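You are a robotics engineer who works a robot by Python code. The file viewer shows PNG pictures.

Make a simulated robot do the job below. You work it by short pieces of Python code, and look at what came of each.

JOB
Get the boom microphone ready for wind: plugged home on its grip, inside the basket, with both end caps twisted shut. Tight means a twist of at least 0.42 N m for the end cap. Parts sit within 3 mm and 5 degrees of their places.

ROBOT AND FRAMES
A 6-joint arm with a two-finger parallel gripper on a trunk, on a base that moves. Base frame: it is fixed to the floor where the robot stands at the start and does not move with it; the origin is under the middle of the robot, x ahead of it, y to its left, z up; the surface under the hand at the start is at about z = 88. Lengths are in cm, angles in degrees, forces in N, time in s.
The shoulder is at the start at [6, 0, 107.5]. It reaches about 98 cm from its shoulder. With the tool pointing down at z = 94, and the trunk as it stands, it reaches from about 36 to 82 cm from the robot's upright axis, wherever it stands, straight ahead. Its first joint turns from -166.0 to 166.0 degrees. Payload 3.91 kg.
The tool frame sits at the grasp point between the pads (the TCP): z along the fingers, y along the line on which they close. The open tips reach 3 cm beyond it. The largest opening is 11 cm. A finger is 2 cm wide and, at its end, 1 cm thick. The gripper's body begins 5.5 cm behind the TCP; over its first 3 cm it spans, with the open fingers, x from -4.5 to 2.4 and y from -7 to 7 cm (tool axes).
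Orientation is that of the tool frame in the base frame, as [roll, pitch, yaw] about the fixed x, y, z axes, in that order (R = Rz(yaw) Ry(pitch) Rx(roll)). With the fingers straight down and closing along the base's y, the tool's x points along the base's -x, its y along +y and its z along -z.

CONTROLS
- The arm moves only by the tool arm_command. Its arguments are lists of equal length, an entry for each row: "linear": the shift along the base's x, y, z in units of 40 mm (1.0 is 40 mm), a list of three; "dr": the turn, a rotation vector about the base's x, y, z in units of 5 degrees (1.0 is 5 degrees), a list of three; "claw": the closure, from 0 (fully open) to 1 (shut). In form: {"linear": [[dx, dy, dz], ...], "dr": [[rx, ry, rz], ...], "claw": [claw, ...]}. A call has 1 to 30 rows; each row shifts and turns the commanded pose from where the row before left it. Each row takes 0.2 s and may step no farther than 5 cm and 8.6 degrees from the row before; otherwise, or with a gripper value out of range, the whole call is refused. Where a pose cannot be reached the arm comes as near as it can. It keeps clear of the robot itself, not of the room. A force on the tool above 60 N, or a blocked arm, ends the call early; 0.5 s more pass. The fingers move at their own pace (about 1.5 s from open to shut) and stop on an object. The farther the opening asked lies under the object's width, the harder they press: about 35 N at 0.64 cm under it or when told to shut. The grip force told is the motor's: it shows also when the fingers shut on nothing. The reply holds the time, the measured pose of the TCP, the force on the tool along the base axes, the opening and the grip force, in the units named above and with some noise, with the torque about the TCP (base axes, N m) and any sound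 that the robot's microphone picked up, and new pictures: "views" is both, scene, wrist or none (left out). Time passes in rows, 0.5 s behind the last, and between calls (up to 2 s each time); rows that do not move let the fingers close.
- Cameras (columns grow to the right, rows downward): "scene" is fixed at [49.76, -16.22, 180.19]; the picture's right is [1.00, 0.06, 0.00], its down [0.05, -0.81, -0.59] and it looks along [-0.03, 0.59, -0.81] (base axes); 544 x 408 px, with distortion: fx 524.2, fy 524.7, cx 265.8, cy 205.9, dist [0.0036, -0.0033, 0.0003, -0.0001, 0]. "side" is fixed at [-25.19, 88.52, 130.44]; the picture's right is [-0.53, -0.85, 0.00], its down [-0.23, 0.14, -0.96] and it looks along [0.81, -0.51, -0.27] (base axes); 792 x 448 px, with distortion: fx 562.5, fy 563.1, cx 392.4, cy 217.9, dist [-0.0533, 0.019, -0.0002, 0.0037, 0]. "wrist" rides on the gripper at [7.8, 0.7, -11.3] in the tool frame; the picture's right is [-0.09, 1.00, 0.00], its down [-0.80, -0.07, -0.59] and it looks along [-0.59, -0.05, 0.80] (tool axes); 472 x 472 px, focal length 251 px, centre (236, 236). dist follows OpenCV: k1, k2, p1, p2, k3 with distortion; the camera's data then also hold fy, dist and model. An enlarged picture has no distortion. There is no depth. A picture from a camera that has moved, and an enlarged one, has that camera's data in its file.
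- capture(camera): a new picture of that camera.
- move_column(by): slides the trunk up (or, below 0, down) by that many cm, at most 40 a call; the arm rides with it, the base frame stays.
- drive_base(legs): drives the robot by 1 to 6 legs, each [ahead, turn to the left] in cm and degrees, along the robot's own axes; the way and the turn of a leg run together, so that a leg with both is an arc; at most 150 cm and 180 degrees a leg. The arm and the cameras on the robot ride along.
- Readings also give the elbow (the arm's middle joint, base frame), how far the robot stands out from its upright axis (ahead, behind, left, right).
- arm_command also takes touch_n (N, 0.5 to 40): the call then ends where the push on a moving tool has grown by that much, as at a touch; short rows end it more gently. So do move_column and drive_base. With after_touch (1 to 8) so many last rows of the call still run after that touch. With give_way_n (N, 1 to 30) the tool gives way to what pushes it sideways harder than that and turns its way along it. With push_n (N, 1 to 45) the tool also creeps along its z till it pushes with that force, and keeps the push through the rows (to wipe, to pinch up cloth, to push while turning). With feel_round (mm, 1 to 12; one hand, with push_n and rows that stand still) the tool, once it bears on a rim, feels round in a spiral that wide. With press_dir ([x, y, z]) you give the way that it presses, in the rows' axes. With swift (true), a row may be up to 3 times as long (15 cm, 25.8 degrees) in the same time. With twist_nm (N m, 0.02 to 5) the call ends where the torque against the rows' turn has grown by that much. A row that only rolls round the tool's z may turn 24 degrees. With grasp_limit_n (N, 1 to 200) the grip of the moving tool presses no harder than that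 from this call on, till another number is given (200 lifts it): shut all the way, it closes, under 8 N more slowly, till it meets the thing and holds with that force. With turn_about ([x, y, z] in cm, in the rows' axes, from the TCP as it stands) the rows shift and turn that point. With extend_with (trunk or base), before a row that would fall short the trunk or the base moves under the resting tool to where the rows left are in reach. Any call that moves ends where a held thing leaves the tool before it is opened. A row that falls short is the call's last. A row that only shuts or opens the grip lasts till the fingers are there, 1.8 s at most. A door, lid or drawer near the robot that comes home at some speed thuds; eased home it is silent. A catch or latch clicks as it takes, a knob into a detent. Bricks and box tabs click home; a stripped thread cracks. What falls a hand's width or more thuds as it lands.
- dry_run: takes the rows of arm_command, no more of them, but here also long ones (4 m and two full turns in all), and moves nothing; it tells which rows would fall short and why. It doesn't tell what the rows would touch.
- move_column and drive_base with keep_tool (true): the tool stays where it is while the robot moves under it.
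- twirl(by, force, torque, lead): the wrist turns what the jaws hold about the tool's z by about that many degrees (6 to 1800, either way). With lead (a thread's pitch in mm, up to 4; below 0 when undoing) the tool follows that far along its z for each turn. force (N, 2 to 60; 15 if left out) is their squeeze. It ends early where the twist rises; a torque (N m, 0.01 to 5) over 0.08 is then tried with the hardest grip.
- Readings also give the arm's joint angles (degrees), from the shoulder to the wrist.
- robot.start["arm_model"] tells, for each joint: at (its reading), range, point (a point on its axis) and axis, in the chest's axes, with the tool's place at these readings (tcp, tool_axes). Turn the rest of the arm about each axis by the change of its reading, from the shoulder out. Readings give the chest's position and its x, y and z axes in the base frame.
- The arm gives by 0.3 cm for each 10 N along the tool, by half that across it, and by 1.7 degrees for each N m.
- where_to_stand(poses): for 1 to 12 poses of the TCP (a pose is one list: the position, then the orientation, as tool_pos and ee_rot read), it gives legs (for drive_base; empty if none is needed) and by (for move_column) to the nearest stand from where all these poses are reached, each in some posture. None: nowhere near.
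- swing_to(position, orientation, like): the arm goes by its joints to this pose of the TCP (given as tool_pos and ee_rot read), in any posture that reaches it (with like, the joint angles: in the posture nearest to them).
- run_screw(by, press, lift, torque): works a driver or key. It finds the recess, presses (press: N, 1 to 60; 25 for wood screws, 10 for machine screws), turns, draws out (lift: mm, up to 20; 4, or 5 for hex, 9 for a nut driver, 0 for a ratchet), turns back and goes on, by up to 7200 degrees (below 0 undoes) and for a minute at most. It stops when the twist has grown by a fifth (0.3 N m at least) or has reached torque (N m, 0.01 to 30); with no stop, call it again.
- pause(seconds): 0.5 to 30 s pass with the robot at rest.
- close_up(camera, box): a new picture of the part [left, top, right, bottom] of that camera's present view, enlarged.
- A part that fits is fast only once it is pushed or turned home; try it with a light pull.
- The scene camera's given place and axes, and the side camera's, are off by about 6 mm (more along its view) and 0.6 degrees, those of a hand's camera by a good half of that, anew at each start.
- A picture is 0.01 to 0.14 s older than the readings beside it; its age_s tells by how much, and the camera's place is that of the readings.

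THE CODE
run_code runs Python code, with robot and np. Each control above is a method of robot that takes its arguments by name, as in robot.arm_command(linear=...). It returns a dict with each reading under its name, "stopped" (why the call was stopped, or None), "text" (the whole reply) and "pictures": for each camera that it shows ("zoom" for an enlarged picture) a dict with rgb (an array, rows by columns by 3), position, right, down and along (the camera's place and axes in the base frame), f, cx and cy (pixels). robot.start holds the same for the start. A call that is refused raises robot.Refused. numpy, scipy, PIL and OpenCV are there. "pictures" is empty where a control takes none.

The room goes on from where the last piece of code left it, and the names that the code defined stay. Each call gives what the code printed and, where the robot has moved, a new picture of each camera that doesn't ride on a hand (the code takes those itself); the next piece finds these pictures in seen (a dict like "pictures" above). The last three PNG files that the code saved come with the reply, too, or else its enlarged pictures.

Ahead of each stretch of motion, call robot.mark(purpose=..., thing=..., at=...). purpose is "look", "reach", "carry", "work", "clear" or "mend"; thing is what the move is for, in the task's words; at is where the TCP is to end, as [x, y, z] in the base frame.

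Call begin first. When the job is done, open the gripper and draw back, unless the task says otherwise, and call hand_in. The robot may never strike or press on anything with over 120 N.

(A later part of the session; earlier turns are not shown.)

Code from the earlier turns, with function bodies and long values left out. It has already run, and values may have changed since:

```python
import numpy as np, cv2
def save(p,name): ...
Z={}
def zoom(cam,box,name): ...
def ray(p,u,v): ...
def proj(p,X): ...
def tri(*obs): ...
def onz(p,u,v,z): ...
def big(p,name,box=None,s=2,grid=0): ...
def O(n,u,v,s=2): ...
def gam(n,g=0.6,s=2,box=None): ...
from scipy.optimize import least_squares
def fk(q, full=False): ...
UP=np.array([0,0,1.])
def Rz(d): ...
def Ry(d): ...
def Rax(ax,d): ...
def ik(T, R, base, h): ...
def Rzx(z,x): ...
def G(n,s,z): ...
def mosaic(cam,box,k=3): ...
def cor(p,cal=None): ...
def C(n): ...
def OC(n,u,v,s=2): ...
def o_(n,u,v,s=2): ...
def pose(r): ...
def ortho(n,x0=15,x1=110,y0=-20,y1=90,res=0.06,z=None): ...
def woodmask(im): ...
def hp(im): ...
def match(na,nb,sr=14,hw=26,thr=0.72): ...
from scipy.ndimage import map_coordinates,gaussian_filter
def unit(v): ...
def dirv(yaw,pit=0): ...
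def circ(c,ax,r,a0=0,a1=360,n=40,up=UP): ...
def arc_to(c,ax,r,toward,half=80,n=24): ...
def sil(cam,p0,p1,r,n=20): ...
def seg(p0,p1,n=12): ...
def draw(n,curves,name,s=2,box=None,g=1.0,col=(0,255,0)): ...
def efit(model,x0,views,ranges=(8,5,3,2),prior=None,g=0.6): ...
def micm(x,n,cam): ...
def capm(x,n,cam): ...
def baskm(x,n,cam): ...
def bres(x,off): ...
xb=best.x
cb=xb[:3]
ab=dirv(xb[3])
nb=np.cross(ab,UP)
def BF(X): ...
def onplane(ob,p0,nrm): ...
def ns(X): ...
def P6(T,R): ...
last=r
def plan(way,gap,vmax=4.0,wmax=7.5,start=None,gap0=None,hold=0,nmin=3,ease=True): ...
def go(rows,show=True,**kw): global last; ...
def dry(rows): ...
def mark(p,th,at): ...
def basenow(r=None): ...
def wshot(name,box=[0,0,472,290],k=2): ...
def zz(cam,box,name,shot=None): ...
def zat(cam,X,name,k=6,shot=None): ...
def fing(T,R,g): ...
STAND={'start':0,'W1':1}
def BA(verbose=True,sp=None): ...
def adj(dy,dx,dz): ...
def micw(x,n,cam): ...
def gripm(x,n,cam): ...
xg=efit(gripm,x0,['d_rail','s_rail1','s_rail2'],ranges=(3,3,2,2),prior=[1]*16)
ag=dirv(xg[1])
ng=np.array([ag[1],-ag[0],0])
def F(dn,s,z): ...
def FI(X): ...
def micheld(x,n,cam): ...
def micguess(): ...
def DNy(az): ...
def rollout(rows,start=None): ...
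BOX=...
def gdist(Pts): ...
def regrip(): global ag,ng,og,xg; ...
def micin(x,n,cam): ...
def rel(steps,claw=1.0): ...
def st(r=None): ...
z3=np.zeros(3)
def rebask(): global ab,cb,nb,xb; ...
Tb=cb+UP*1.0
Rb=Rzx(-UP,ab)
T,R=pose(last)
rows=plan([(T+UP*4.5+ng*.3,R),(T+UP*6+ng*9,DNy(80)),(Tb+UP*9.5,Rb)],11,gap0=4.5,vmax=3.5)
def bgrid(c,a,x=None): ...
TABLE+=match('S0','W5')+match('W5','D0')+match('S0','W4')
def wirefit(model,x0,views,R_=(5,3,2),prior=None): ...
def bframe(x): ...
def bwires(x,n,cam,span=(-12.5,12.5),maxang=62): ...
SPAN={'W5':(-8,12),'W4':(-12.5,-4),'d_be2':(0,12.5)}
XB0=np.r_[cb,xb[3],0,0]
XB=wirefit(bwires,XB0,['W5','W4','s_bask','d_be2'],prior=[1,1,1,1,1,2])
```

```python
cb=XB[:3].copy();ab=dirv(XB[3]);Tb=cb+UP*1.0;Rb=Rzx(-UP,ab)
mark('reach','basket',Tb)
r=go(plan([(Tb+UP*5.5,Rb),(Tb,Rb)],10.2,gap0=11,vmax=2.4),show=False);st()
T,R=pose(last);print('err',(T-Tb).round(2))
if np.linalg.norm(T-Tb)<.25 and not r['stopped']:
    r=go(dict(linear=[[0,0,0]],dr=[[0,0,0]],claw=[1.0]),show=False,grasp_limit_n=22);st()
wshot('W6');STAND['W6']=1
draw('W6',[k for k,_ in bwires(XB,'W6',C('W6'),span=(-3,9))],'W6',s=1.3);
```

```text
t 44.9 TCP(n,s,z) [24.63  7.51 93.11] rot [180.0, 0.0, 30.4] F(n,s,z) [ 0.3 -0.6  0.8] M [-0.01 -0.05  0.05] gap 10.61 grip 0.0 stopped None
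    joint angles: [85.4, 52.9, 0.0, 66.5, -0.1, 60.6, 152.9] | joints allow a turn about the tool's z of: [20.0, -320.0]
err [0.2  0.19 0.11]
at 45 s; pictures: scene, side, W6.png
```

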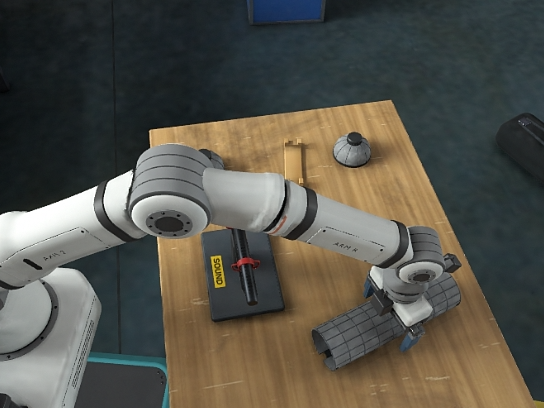

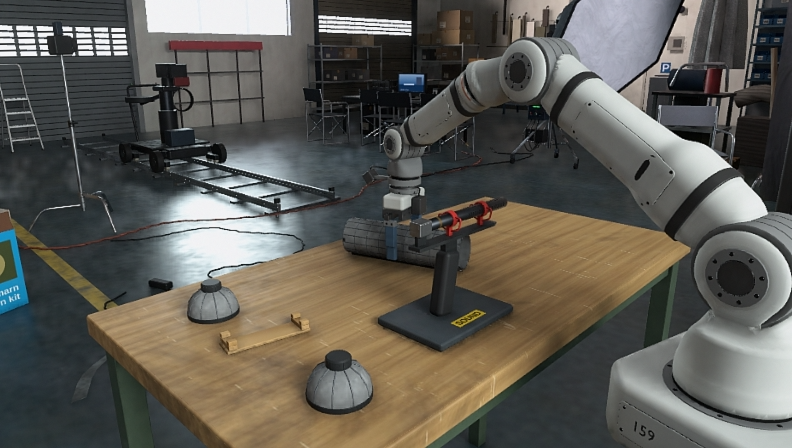

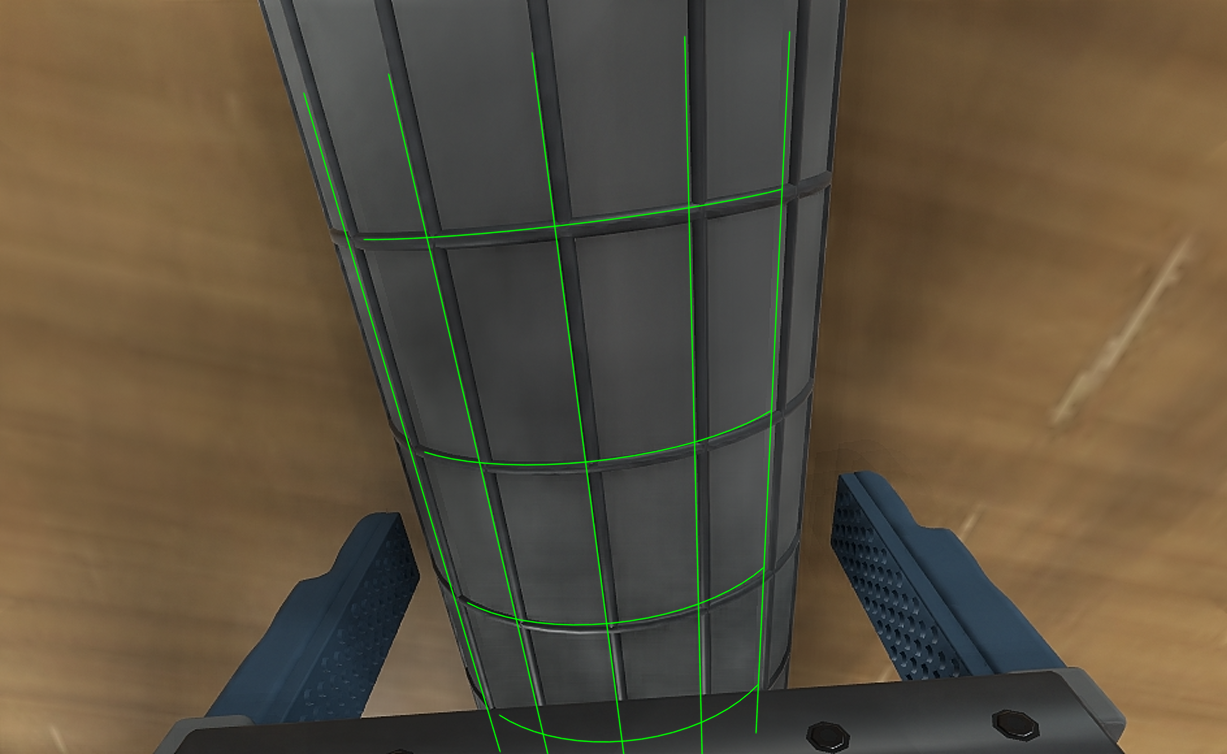

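```python
r=go(dict(linear=[[0,0,0]],dr=[[0,0,0]],claw=[1.0]),show=False,grasp_limit_n=22);st()
wshot('W7');STAND['W7']=1;SPAN['W7']=(-1,9)
XB0=XB.copy();X7=wirefit(bwires,XB,['W7'],R_=(12,6,3),prior=[1,1,1,1,1,2])
T,R=pose(last)
def intool(x,T,R): c,a,e1,e2=bframe(x);return R.T@(c-T),R.T@a,R.T@e1
print(intool(X7,T,R))
draw('W7',[k for k,_ in bwires(X7,'W7',C('W7'))],'W7',s=1.3);
```

```text
t 46.4 TCP(n,s,z) [24.55  7.4  93.16] rot [180.0, 0.0, 30.4] F(n,s,z) [-0.2  0.   0.2] M [ 0.05 -0.05  0.03] gap 7.9 grip 20.8 stopped None
    joint angles: [85.4, 52.9, 0.0, 66.4, -0.1, 60.8, 153.0] | joints allow a turn about the tool's z of: [20.0, -320.0]
wirefit [70.907 24.839 91.959 30.871  0.863 -0.225] 0.84
(array([-0.16917771,  0.20330958,  1.20117627]), array([ 0.99985288, -0.0082114 , -0.01505939]), array([-0.01509107, -0.0038105 , -0.99987886]))
at 46 s; pictures: scene, side, W7.png
```

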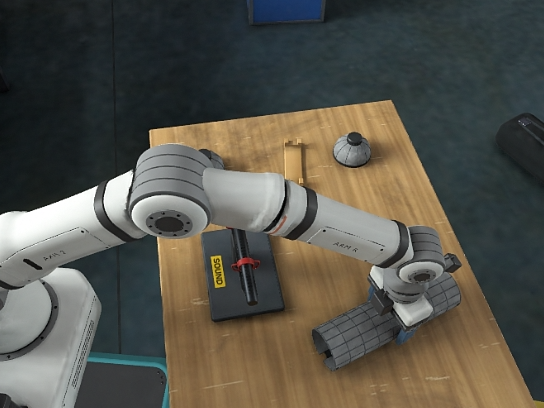

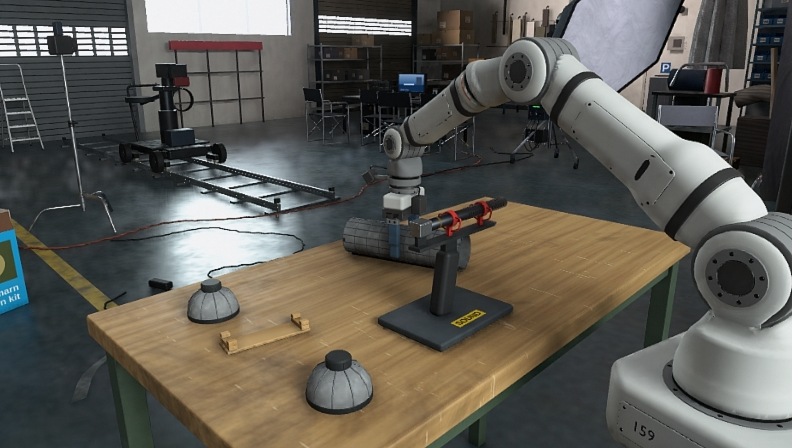

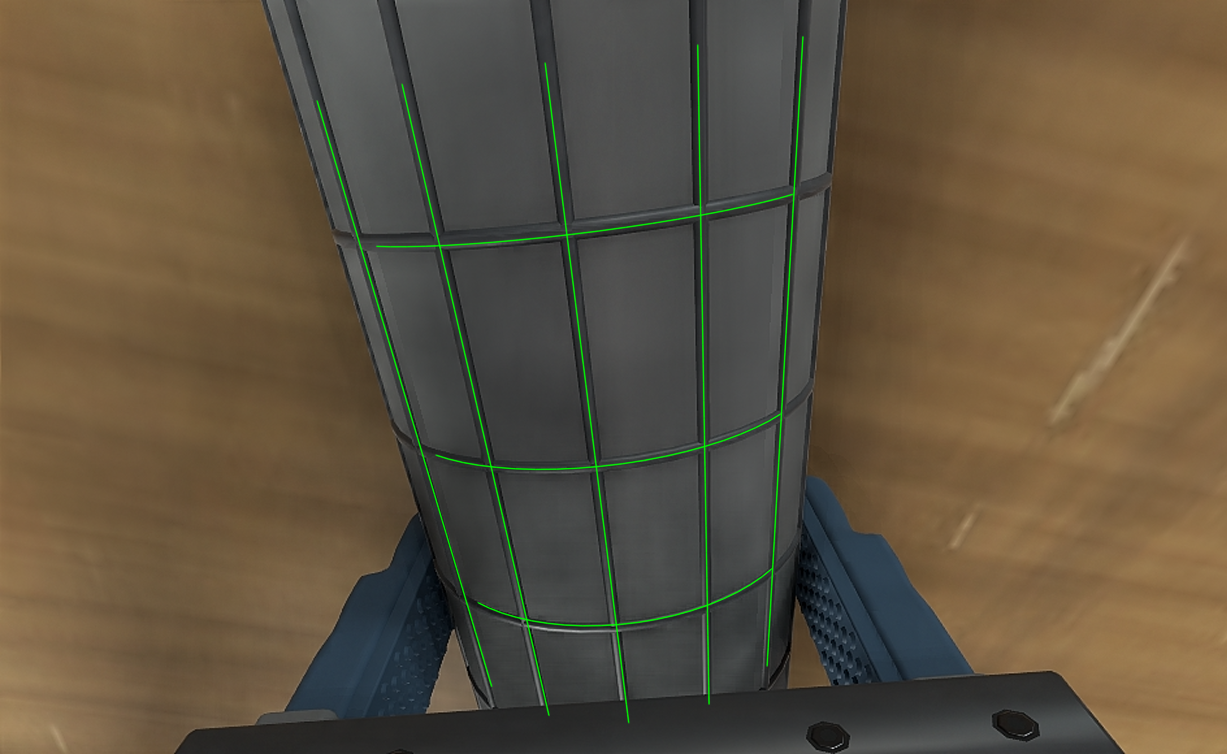

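```python
T,R=pose(last);bask_t=(R.T@(cb-T),R.T@ab);bask_t[0][1]=0;print(bask_t)
BOX.append(((-1,7.9,104.6),(1,29,106.6)));BOX.append(((-7.5,11,88),(7.5,34,90)))
Tpre=F(0,-6.8,xg[2]+bask_t[0][2]+.1);Rpre=DNy(xg[1])
rows=plan([(T+UP*4.5,R),(F(15,-4,104),DNy(62)),(F(3,-9.0,106.7),DNy(98)),(Tpre,Rpre)],0,vmax=3.5,wmax=6.5)
dry(rows);b,h=basenow()
for T,R in rollout(rows):
    c=T+R@bask_t[0];a=R@bask_t[1];pts=np.concatenate([circ(c+a*s,a,4.0) for s in np.linspace(-13.4,13.4,14)]);print(FI(T),round(gdist(pts),1),ik(T,R,b,h)[0].round(0))
```

```text
(array([-0.15720376,  0.        ,  1.15502149]), array([ 0.9999924, -0.0038978, -0.       ]))
16 every row is in reach
[24.55  7.4  94.26] 5.2 [ 86.  52.   0.  66.   0.  62. 153.]
[24.55  7.4  96.45] 6.2 [ 86.  51.   0.  65.   0.  64. 153.]
[24.28  7.01 98.84] 8.4 [ 86.  49.   0.  65.   0.  66. 149.]
[ 22.94   5.17 100.42] 10.6 [ 88.  47.   0.  67.   0.  67. 141.]
[ 21.09   2.73 101.6 ] 11.7 [ 90.  44.   0.  70.   0.  66. 133.]
[ 19.12   0.26 102.5 ] 13.4 [ 93.  42.   0.  72.   0.  66. 125.]
[ 17.01  -2.14 103.29] 14.4 [ 95.  40.   0.  75.   0.  65. 117.]
[ 14.92  -4.06 104.03] 14.5 [ 98.  37.   0.  78.   0.  65. 109.]
[ 13.05  -5.45 104.67] 13.6 [ 99.  35.   0.  81.   0.  64. 101.]
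[ 11.13  -6.82 105.24] 12.1 [101.  33.   0.  83.   0.  64.  93.]
[  9.15  -8.01 105.74] 9.7 [103.  31.   0.  85.   0.  63.  85.]
[  7.08  -8.86 106.15] 6.8 [105.  29.   0.  88.   0.  62.  77.]
[  4.92  -9.21 106.49] 4.2 [106.  27.   0.  92.   0.  61.  69.]
[  2.57  -8.84 106.74] 3.2 [107.  24.   0.  96.   0.  60.  62.]
[  0.82  -7.53 106.84] 2.7 [107.  21.   0. 101.   0.  58.  59.]
[  0.    -6.8  106.88] 2.9 [107.  20.   0. 103.   0.  58.  58.]
at 46 s; pictures: scene, side
```

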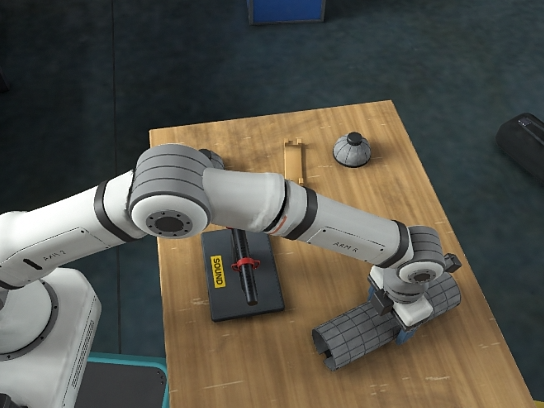

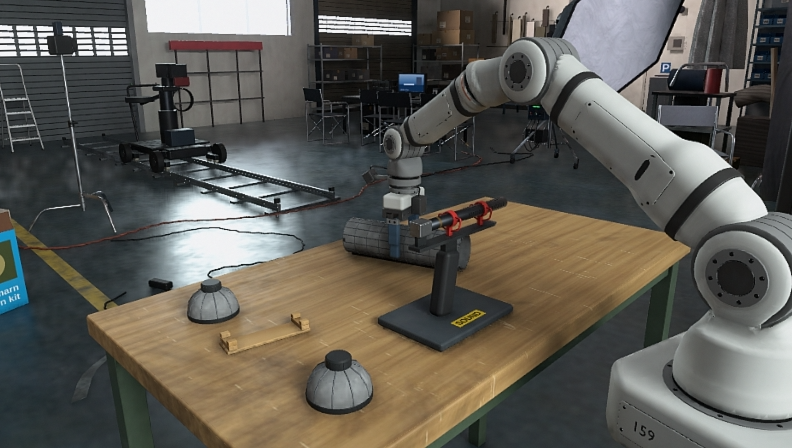

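```python
mark('carry','basket',Tpre)
r=go(rows,show=False);st()
zat('side',F(0,6,104.5),'d8',6);zat('side',F(0,-4,105.6),'d8b',4);zat('scene',F(0,4,105.6),'s8',4)
wshot('W8');STAND['W8']=1
gam('d8',.55,2);big(Z['d8b'],'d8b',s=1.5);big(Z['s8'],'s8',s=2)
```

```text
t 50.0 TCP(n,s,z) [ -0.    -6.84 106.91] rot [179.7, 0.0, 103.9] F(n,s,z) [ 0.2  0.  -1.3] M [ 0.    0.02 -0.01] gap 7.9 grip 20.9 stopped None
    joint angles: [107.1, 19.3, 0.0, 103.0, 0.2, 57.4, 57.6] | joints allow a turn about the tool's z of: [110.0, -230.0]
at 50 s; pictures: scene, side, d8.png, d8b.png, s8.png
```

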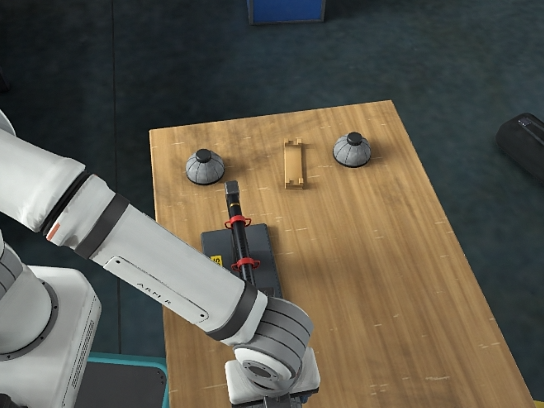

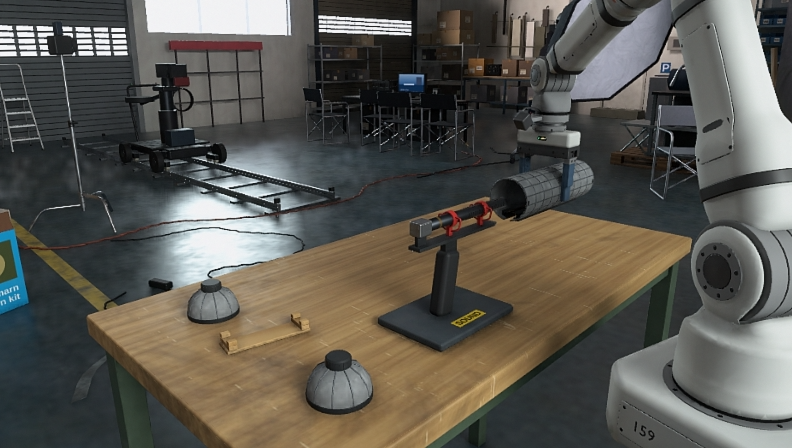

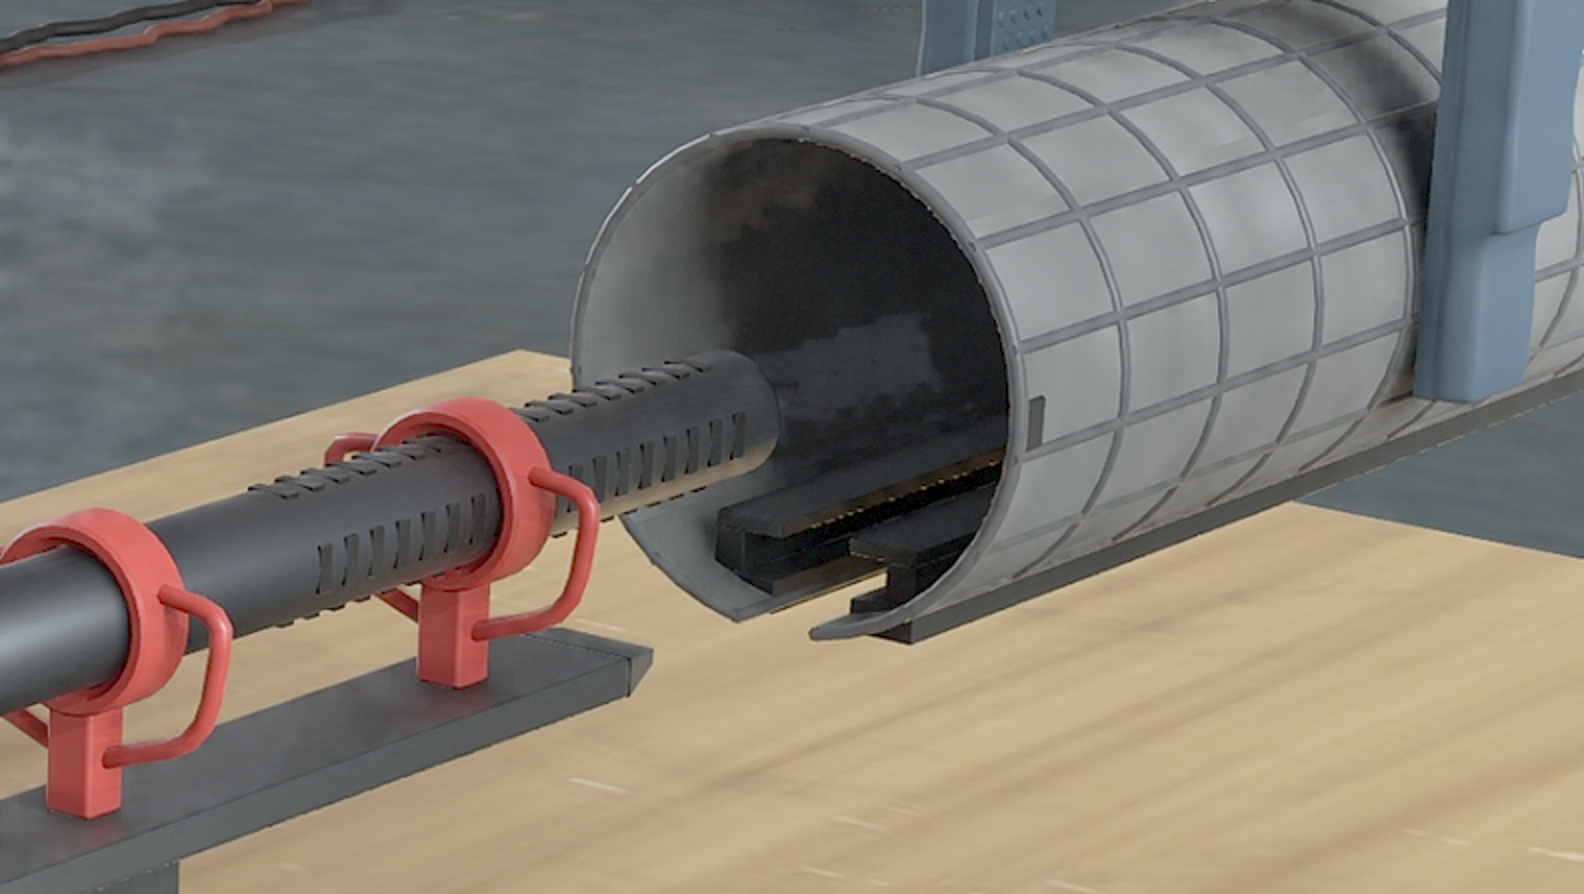

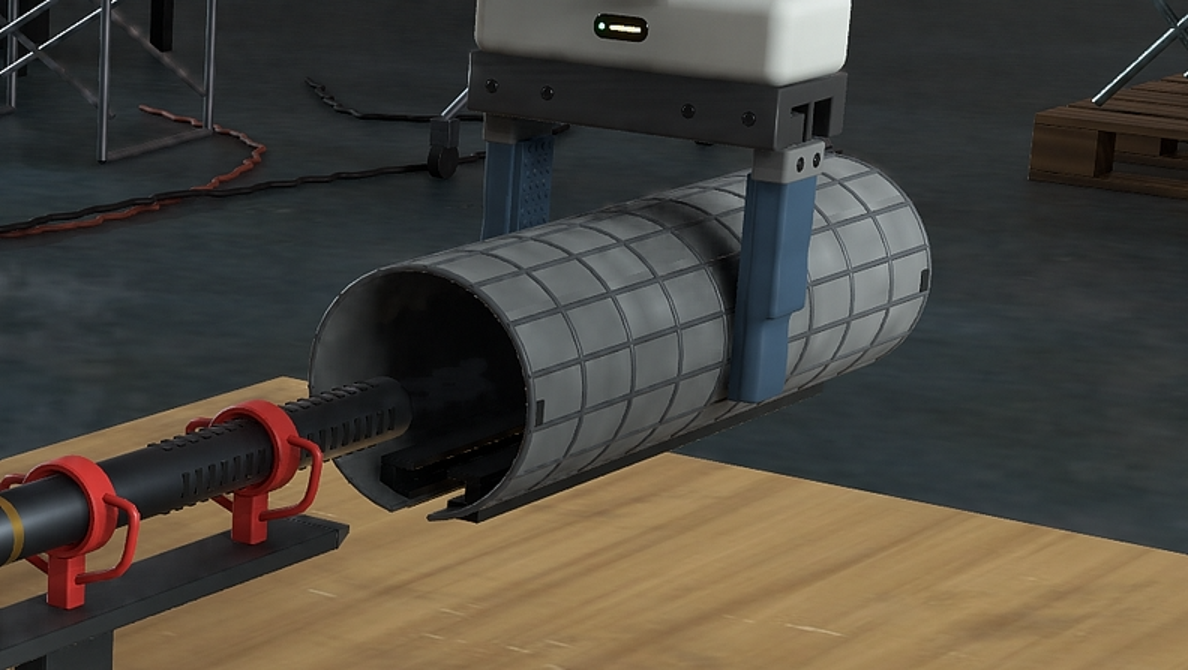

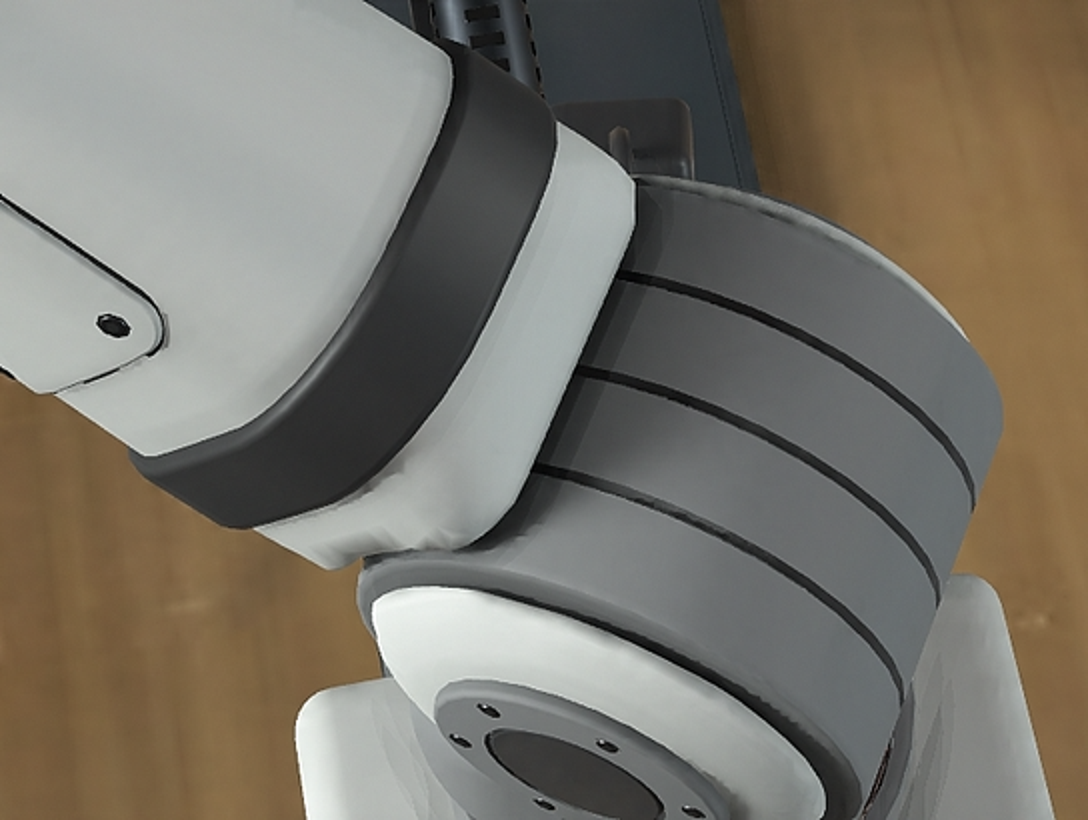

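```python
def baskguess():
    T,R=pose(last);a=R@bask_t[1];return np.r_[T+R@bask_t[0],np.degrees(np.arctan2(a[1],a[0])),np.degrees(np.arcsin(a[2])),0]
XB0=baskguess();SPAN.update({'W8':(-1,9),'d8':(3,12.8),'d8b':(-12.5,12.8)})
print(XB0,FI(XB0[:3]))
def bw2(x,n,cam): return bwires(x,n,cam,maxang=62 if n[0]=='W' else 45)
X8=wirefit(bw2,XB0,['W8','d8','d8b'],R_=(10,6,3),prior=[1,1,1,1,1,2])
c,a,e1,e2=bframe(X8);print('centre',FI(c),'lead',FI(c+a*xb[5]/2),'yaw',X8[3]-xg[1])
p=zat('side',F(0,5.5,102.6),'d8c',12)
im=(255*np.clip(p['rgb']/110.,0,1)**.6).astype(np.uint8);big({'rgb':im},'d8c',s=2)
draw('d8',[k for k,_ in bw2(X8,'d8',C('d8'))]+[circ(c+a*xb[5]/2,a,xb[4])],'d8',s=2,g=.6);draw('W8',[k for k,_ in bw2(X8,'W8',C('W8'))],'W8',s=1.3);
```

```text
[ 50.53363531   5.27885253 105.75499434 104.12332476  -0.00116933
   0.        ] [  0.01  -7.   105.75]
wirefit [ 50.696   5.111 105.602 104.262   0.068   0.739] 0.42
centre [  0.12  -7.2  105.6 ] lead [  0.01   6.17 105.62] yaw 0.5026047823609616
at 50 s; pictures: d8c.png, d8.png, W8.png
```

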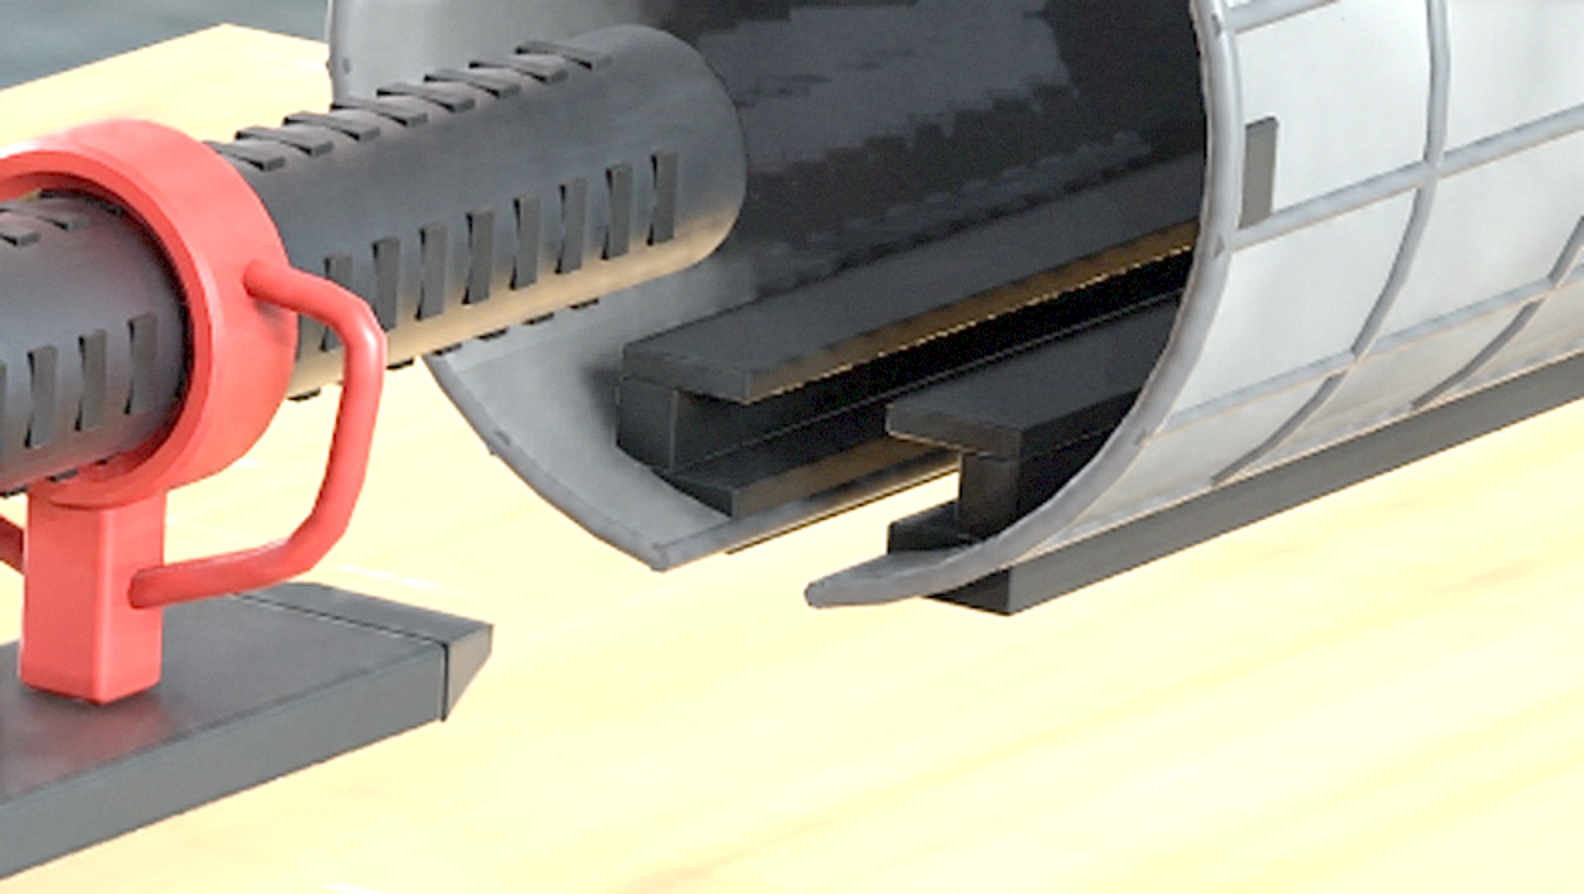

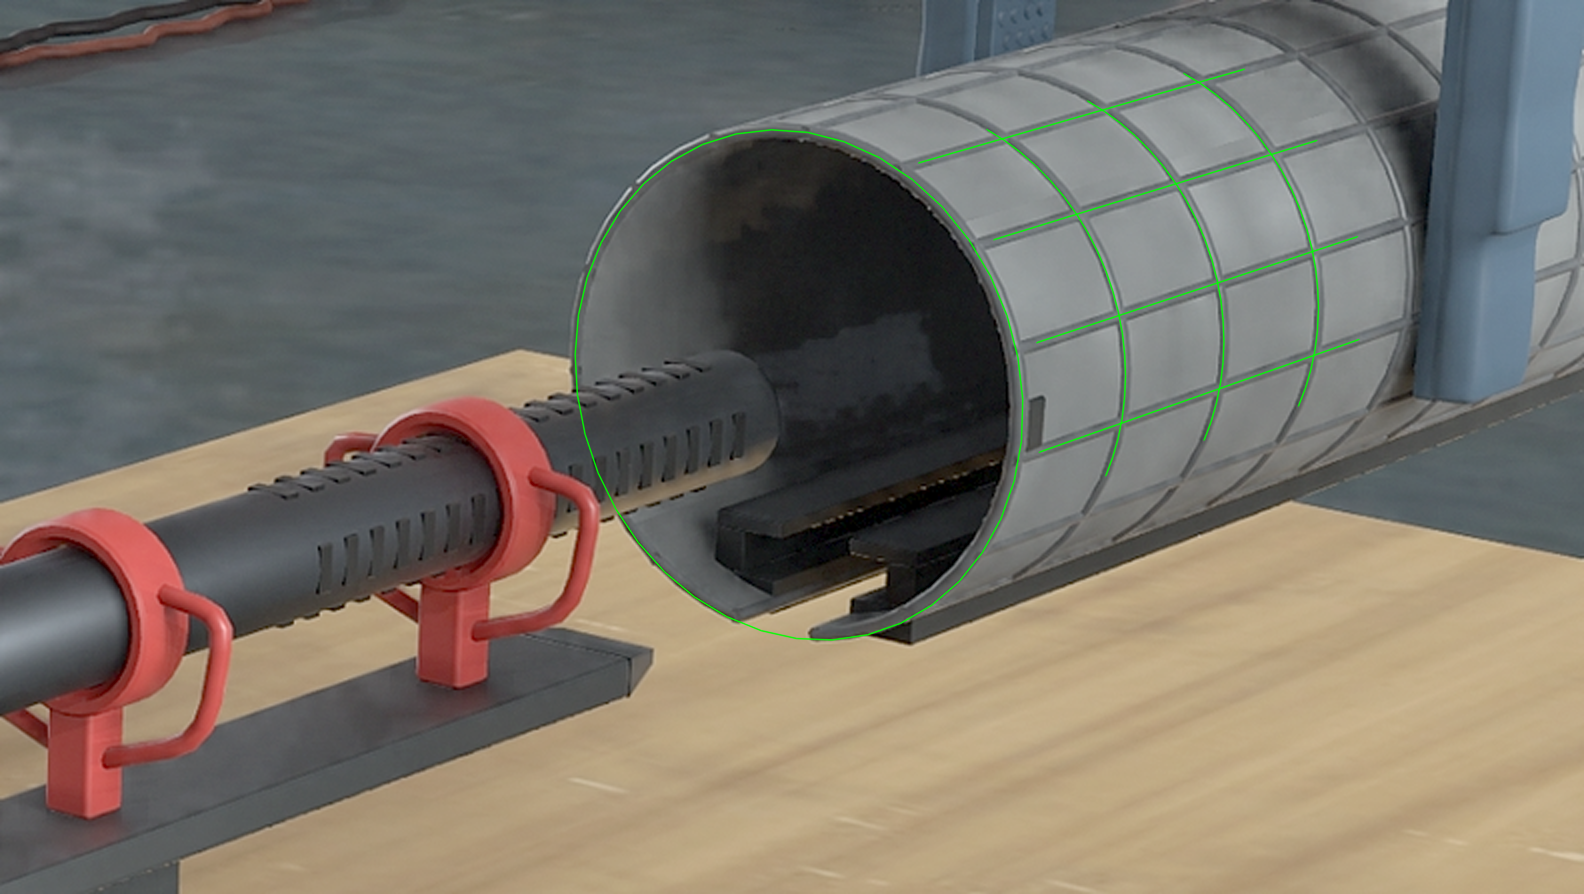

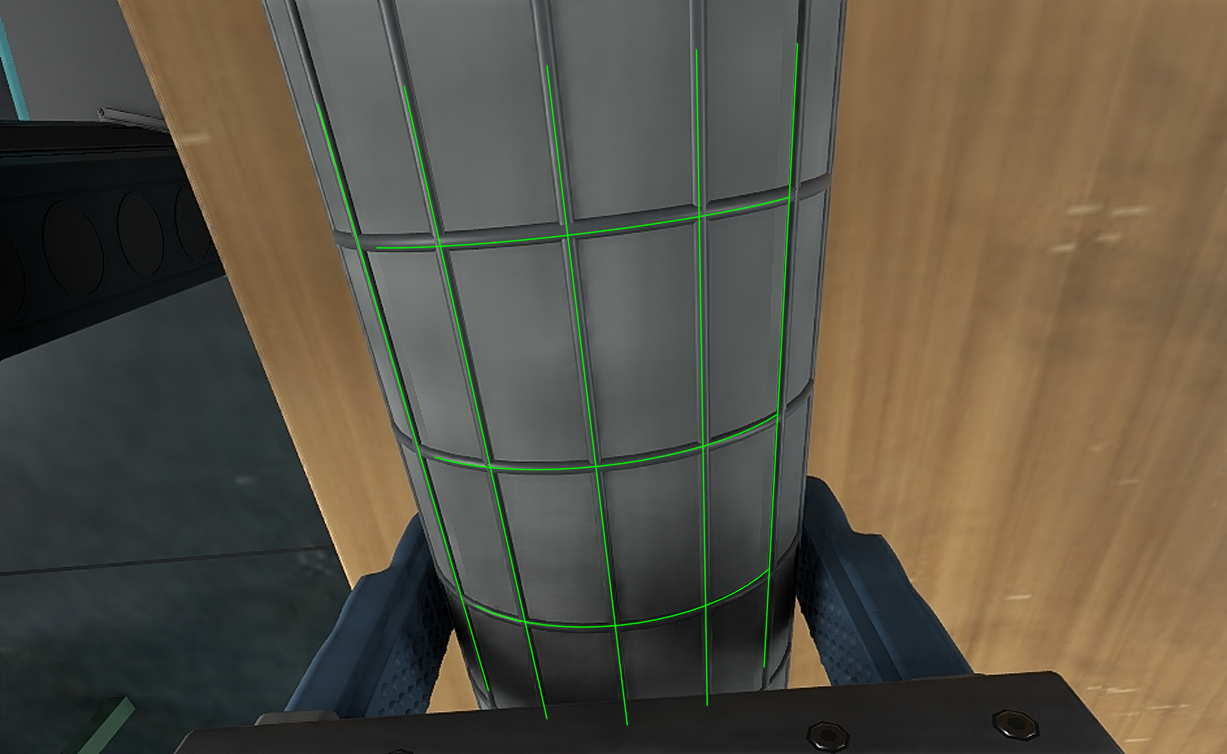

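```python
pts={'far top outer':(622,347),'far toplip inner top':(748,372),'far toplip inner bot':(748,402),'far wall top':(675,389),'far wall bot':(672,474),'far botlip inner top':(733,488),
'near toplip inner top':(887,405),'near toplip inner bot':(887,434),'near top outer':(1020,430),'near wall top':(961,451),'near wall bot':(958,537),'near botlip inner top':(888,524),'near bottom outer':(1007,615)}
for s in (5.0,5.15,5.3):
    print('s',s)
    for k,uv in pts.items(): print('  ',k,FI(onplane(OC('d8c',*uv),F(0,s,0),ag)))
print('slot',[FI(onplane(OC('d8c',*uv),F(0,6.17,0),ag)) for uv in[(657,558),(815,595)]])
print('nose',FI(onplane(OC('d8c',445,643),F(0,12.05,0),ag)),FI(onplane(OC('d8c',445,719),F(0,12.05,0),ag)),[FI(onplane(OC('d8c',*uv),F(0,10.85,0),ag)) for uv in[(493,625),(490,655),(315,582)]])
print('rail',xg[9],xg[9]-xg[11],xg[10])
```

```text
s 5.0
   far top outer [  1.97   5.   103.07]
   far toplip inner top [  0.82   5.   103.08]
   far toplip inner bot [  0.81   5.   102.84]
   far wall top [  1.47   5.   102.82]
   far wall bot [  1.45   5.   102.14]
   far botlip inner top [  0.9    5.   102.13]
   near toplip inner top [ -0.43   5.   103.05]
   near toplip inner bot [ -0.44   5.   102.82]
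   near top outer [ -1.6    5.   103.08]
   near wall top [ -1.1    5.   102.81]
   near wall bot [ -1.12   5.   102.14]
   near botlip inner top [ -0.5    5.   102.12]
   near bottom outer [ -1.58   5.   101.61]
s 5.15
   far top outer [  1.87   5.15 103.11]
   far toplip inner top [  0.73   5.15 103.13]
   far toplip inner bot [  0.71   5.15 102.89]
   far wall top [  1.37   5.15 102.87]
   far wall bot [  1.36   5.15 102.19]
   far botlip inner top [  0.8    5.15 102.18]
   near toplip inner top [ -0.52   5.15 103.1 ]
   near toplip inner bot [ -0.53   5.15 102.87]
   near top outer [ -1.69   5.15 103.12]
   near wall top [ -1.19   5.15 102.86]
   near wall bot [ -1.21   5.15 102.18]
   near botlip inner top [ -0.59   5.15 102.17]
   near bottom outer [ -1.67   5.15 101.66]
s 5.3
   far top outer [  1.77   5.3  103.16]
   far toplip inner top [  0.63   5.3  103.17]
   far toplip inner bot [  0.62   5.3  102.94]
   far wall top [  1.28   5.3  102.92]
   far wall bot [  1.26   5.3  102.24]
   far botlip inner top [  0.71   5.3  102.23]
   near toplip inner top [ -0.61   5.3  103.15]
   near toplip inner bot [ -0.62   5.3  102.92]
   near top outer [ -1.78   5.3  103.17]
   near wall top [ -1.28   5.3  102.91]
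   near wall bot [ -1.3    5.3  102.23]
   near botlip inner top [ -0.68   5.3  102.21]
   near bottom outer [ -1.76   5.3  101.71]
slot [array([  0.8 ,   6.17, 101.83]), array([ -0.61,   6.17, 101.82])]
nose [ -1.18  12.05 102.8 ] [ -1.21  12.05 102.23] [array([ -0.8 ,  10.85, 102.61]), array([ -0.79,  10.85, 102.37]), array([  0.77,  10.85, 102.62])]
rail 102.78400996950133 102.23196196573501 1.1889240683997802
at 50 s; pictures: none, as the robot has not moved
```

```python
mark('work','basket',F(0,20,106.9))
r=go(rel([(ag*2-ng*.1,-UP*.3,4),(ag*7,z3,14),(z3,z3,2)]),show=False,touch_n=5);st()
p=zat('side',F(0,13,103.5),'d9',8);gam('d9',.5,2)
```

```text
t 54.2 TCP(n,s,z) [ -0.07   2.34 106.98] rot [179.7, 0.2, 103.9] F(n,s,z) [-0.1 -0.1 -2.6] M [-0.1   0.07 -0.01] gap 7.9 grip 21.4 stopped None
    joint angles: [97.3, 13.9, 0.0, 110.8, -0.1, 55.1, 67.5] | joints allow a turn about the tool's z of: [100.0, -240.0]
at 54 s; pictures: scene, side, d9.png
```

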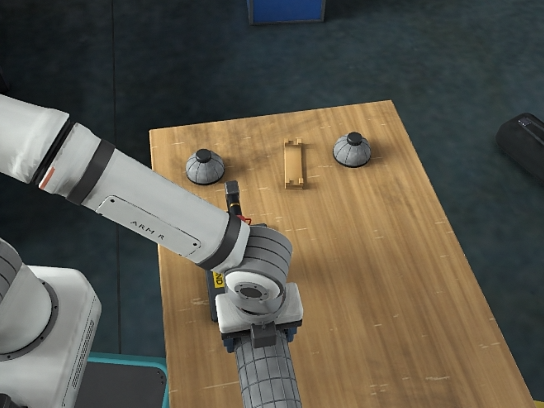

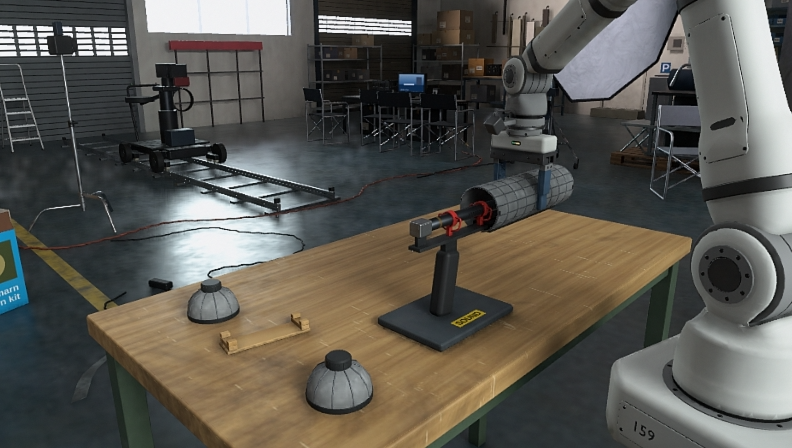

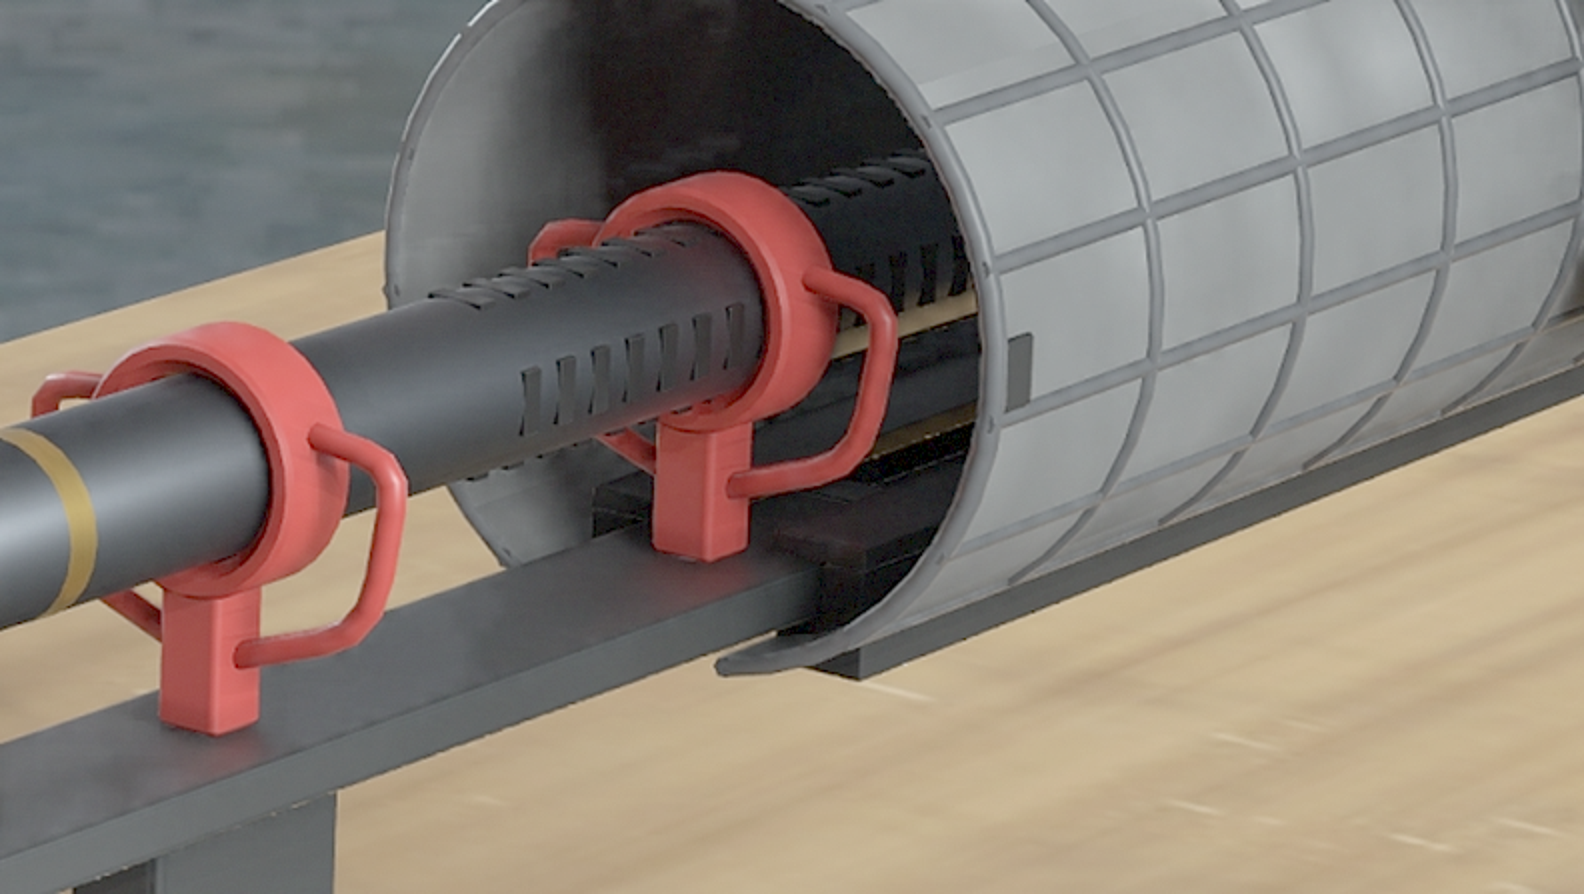

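```python
r=go(rel([(ag*1-UP*.08,z3,2),(ag*13,z3,26),(z3,z3,2)]),show=False,touch_n=6);st()
p=zat('side',F(0,24,103.5),'d9',5);gam('d9',.6,2)
```

```text
t 59.8 TCP(n,s,z) [ -0.16  13.95 106.77] rot [179.8, -0.2, 103.9] F(n,s,z) [-0.3  0.7 -6.1] M [ 0.14  0.04 -0.01] gap 7.9 grip 20.4 stopped stopped in row 25: the force on the tool changed by as much as was asked; the commanded pose now lies on the row's line, as far along as the tool got
    joint angles: [82.7, 10.0, 0.0, 116.2, 0.3, 53.6, 81.9] | joints allow a turn about the tool's z of: [90.0, -250.0] | stopped in row 25: the force on the tool changed by as much as was asked; the commanded pose now lies on the row's line, as far along as the tool got
at 60 s; pictures: scene, side, d9.png
```

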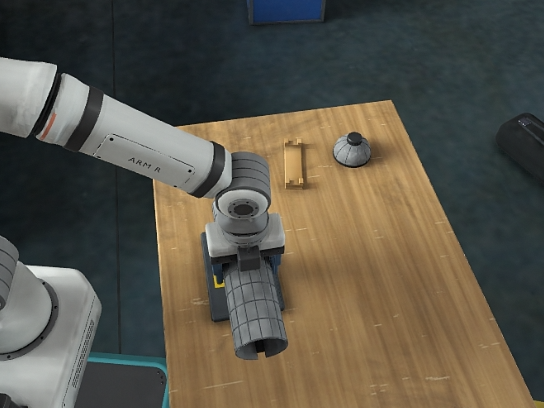

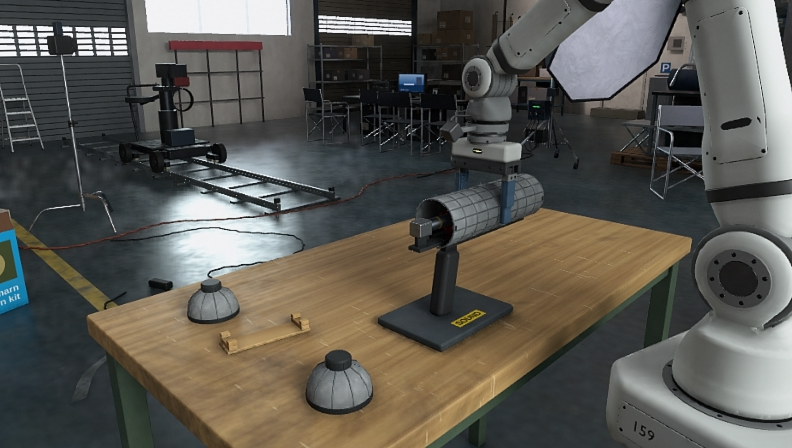

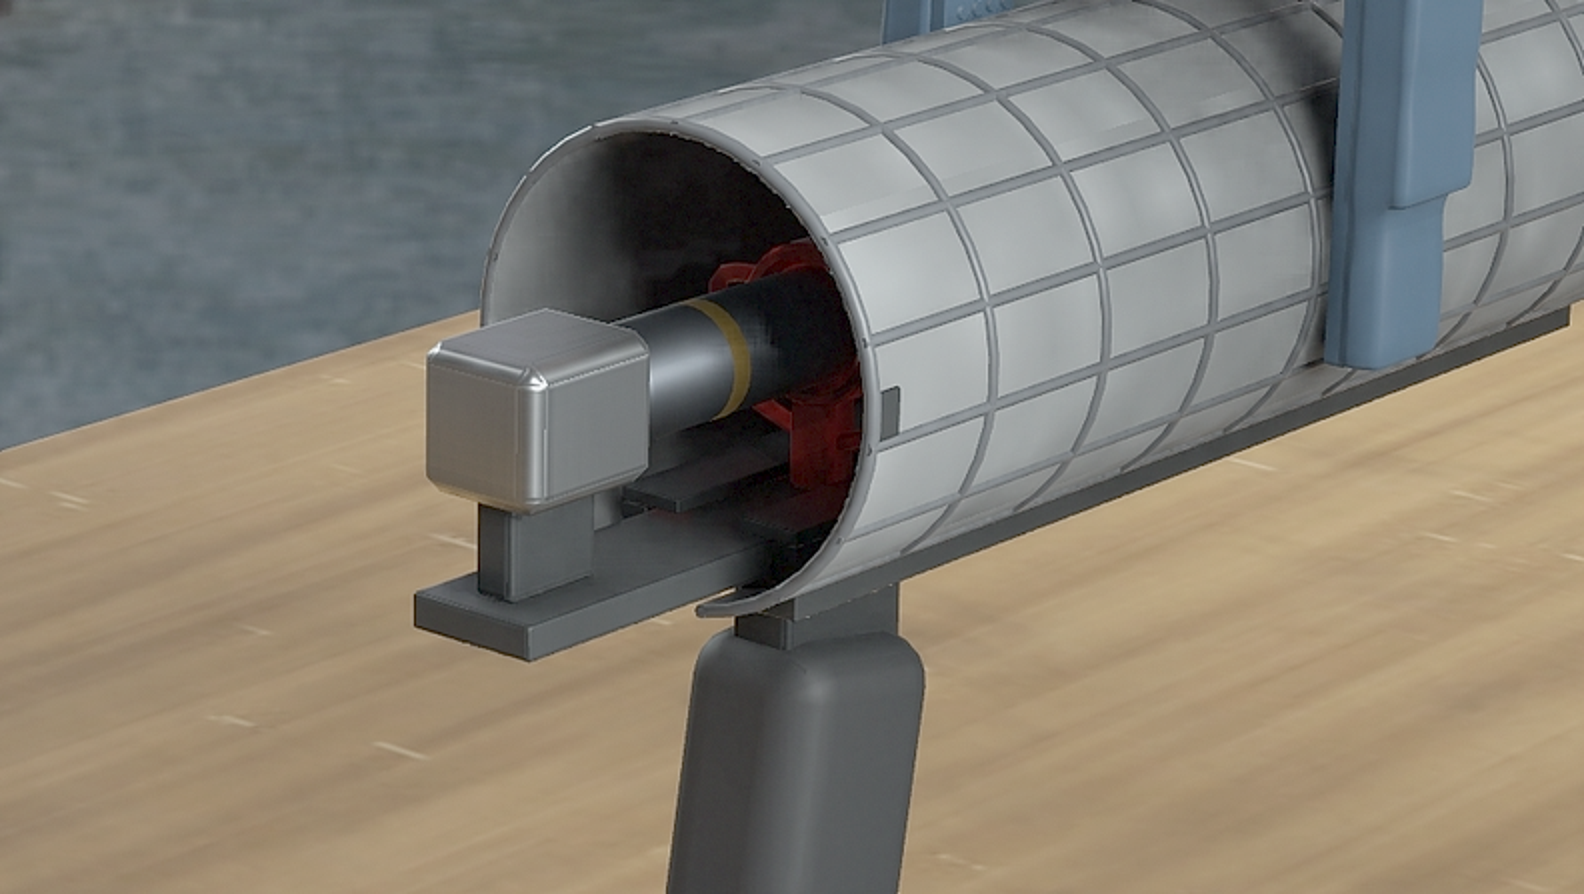

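```python
r=go(rel([(ag*.5-UP*.17,z3,2),(ag*4,z3,8),(ag*4,z3,16)]),show=False,touch_n=10);st()
p=zat('side',F(0,26,103.5),'d9',5);gam('d9',.6,2)
```

```text
t 64.2 TCP(n,s,z) [ -0.04  20.31 106.84] rot [179.8, -0.1, 103.7] F(n,s,z) [ 0.5 -3.2  1.1] M [0.21 0.   0.07] gap 7.9 grip 20.5 stopped stopped in row 20: the force on the tool changed by as much as was asked; the commanded pose now lies on the row's line, as far along as the tool got
    joint angles: [74.3, 9.6, 0.0, 116.9, 0.0, 53.3, 90.5] | joints allow a turn about the tool's z of: [80.0, -260.0] | stopped in row 20: the force on the tool changed by as much as was asked; the commanded pose now lies on the row's line, as far along as the tool got
at 64 s; pictures: scene, side, d9.png
```

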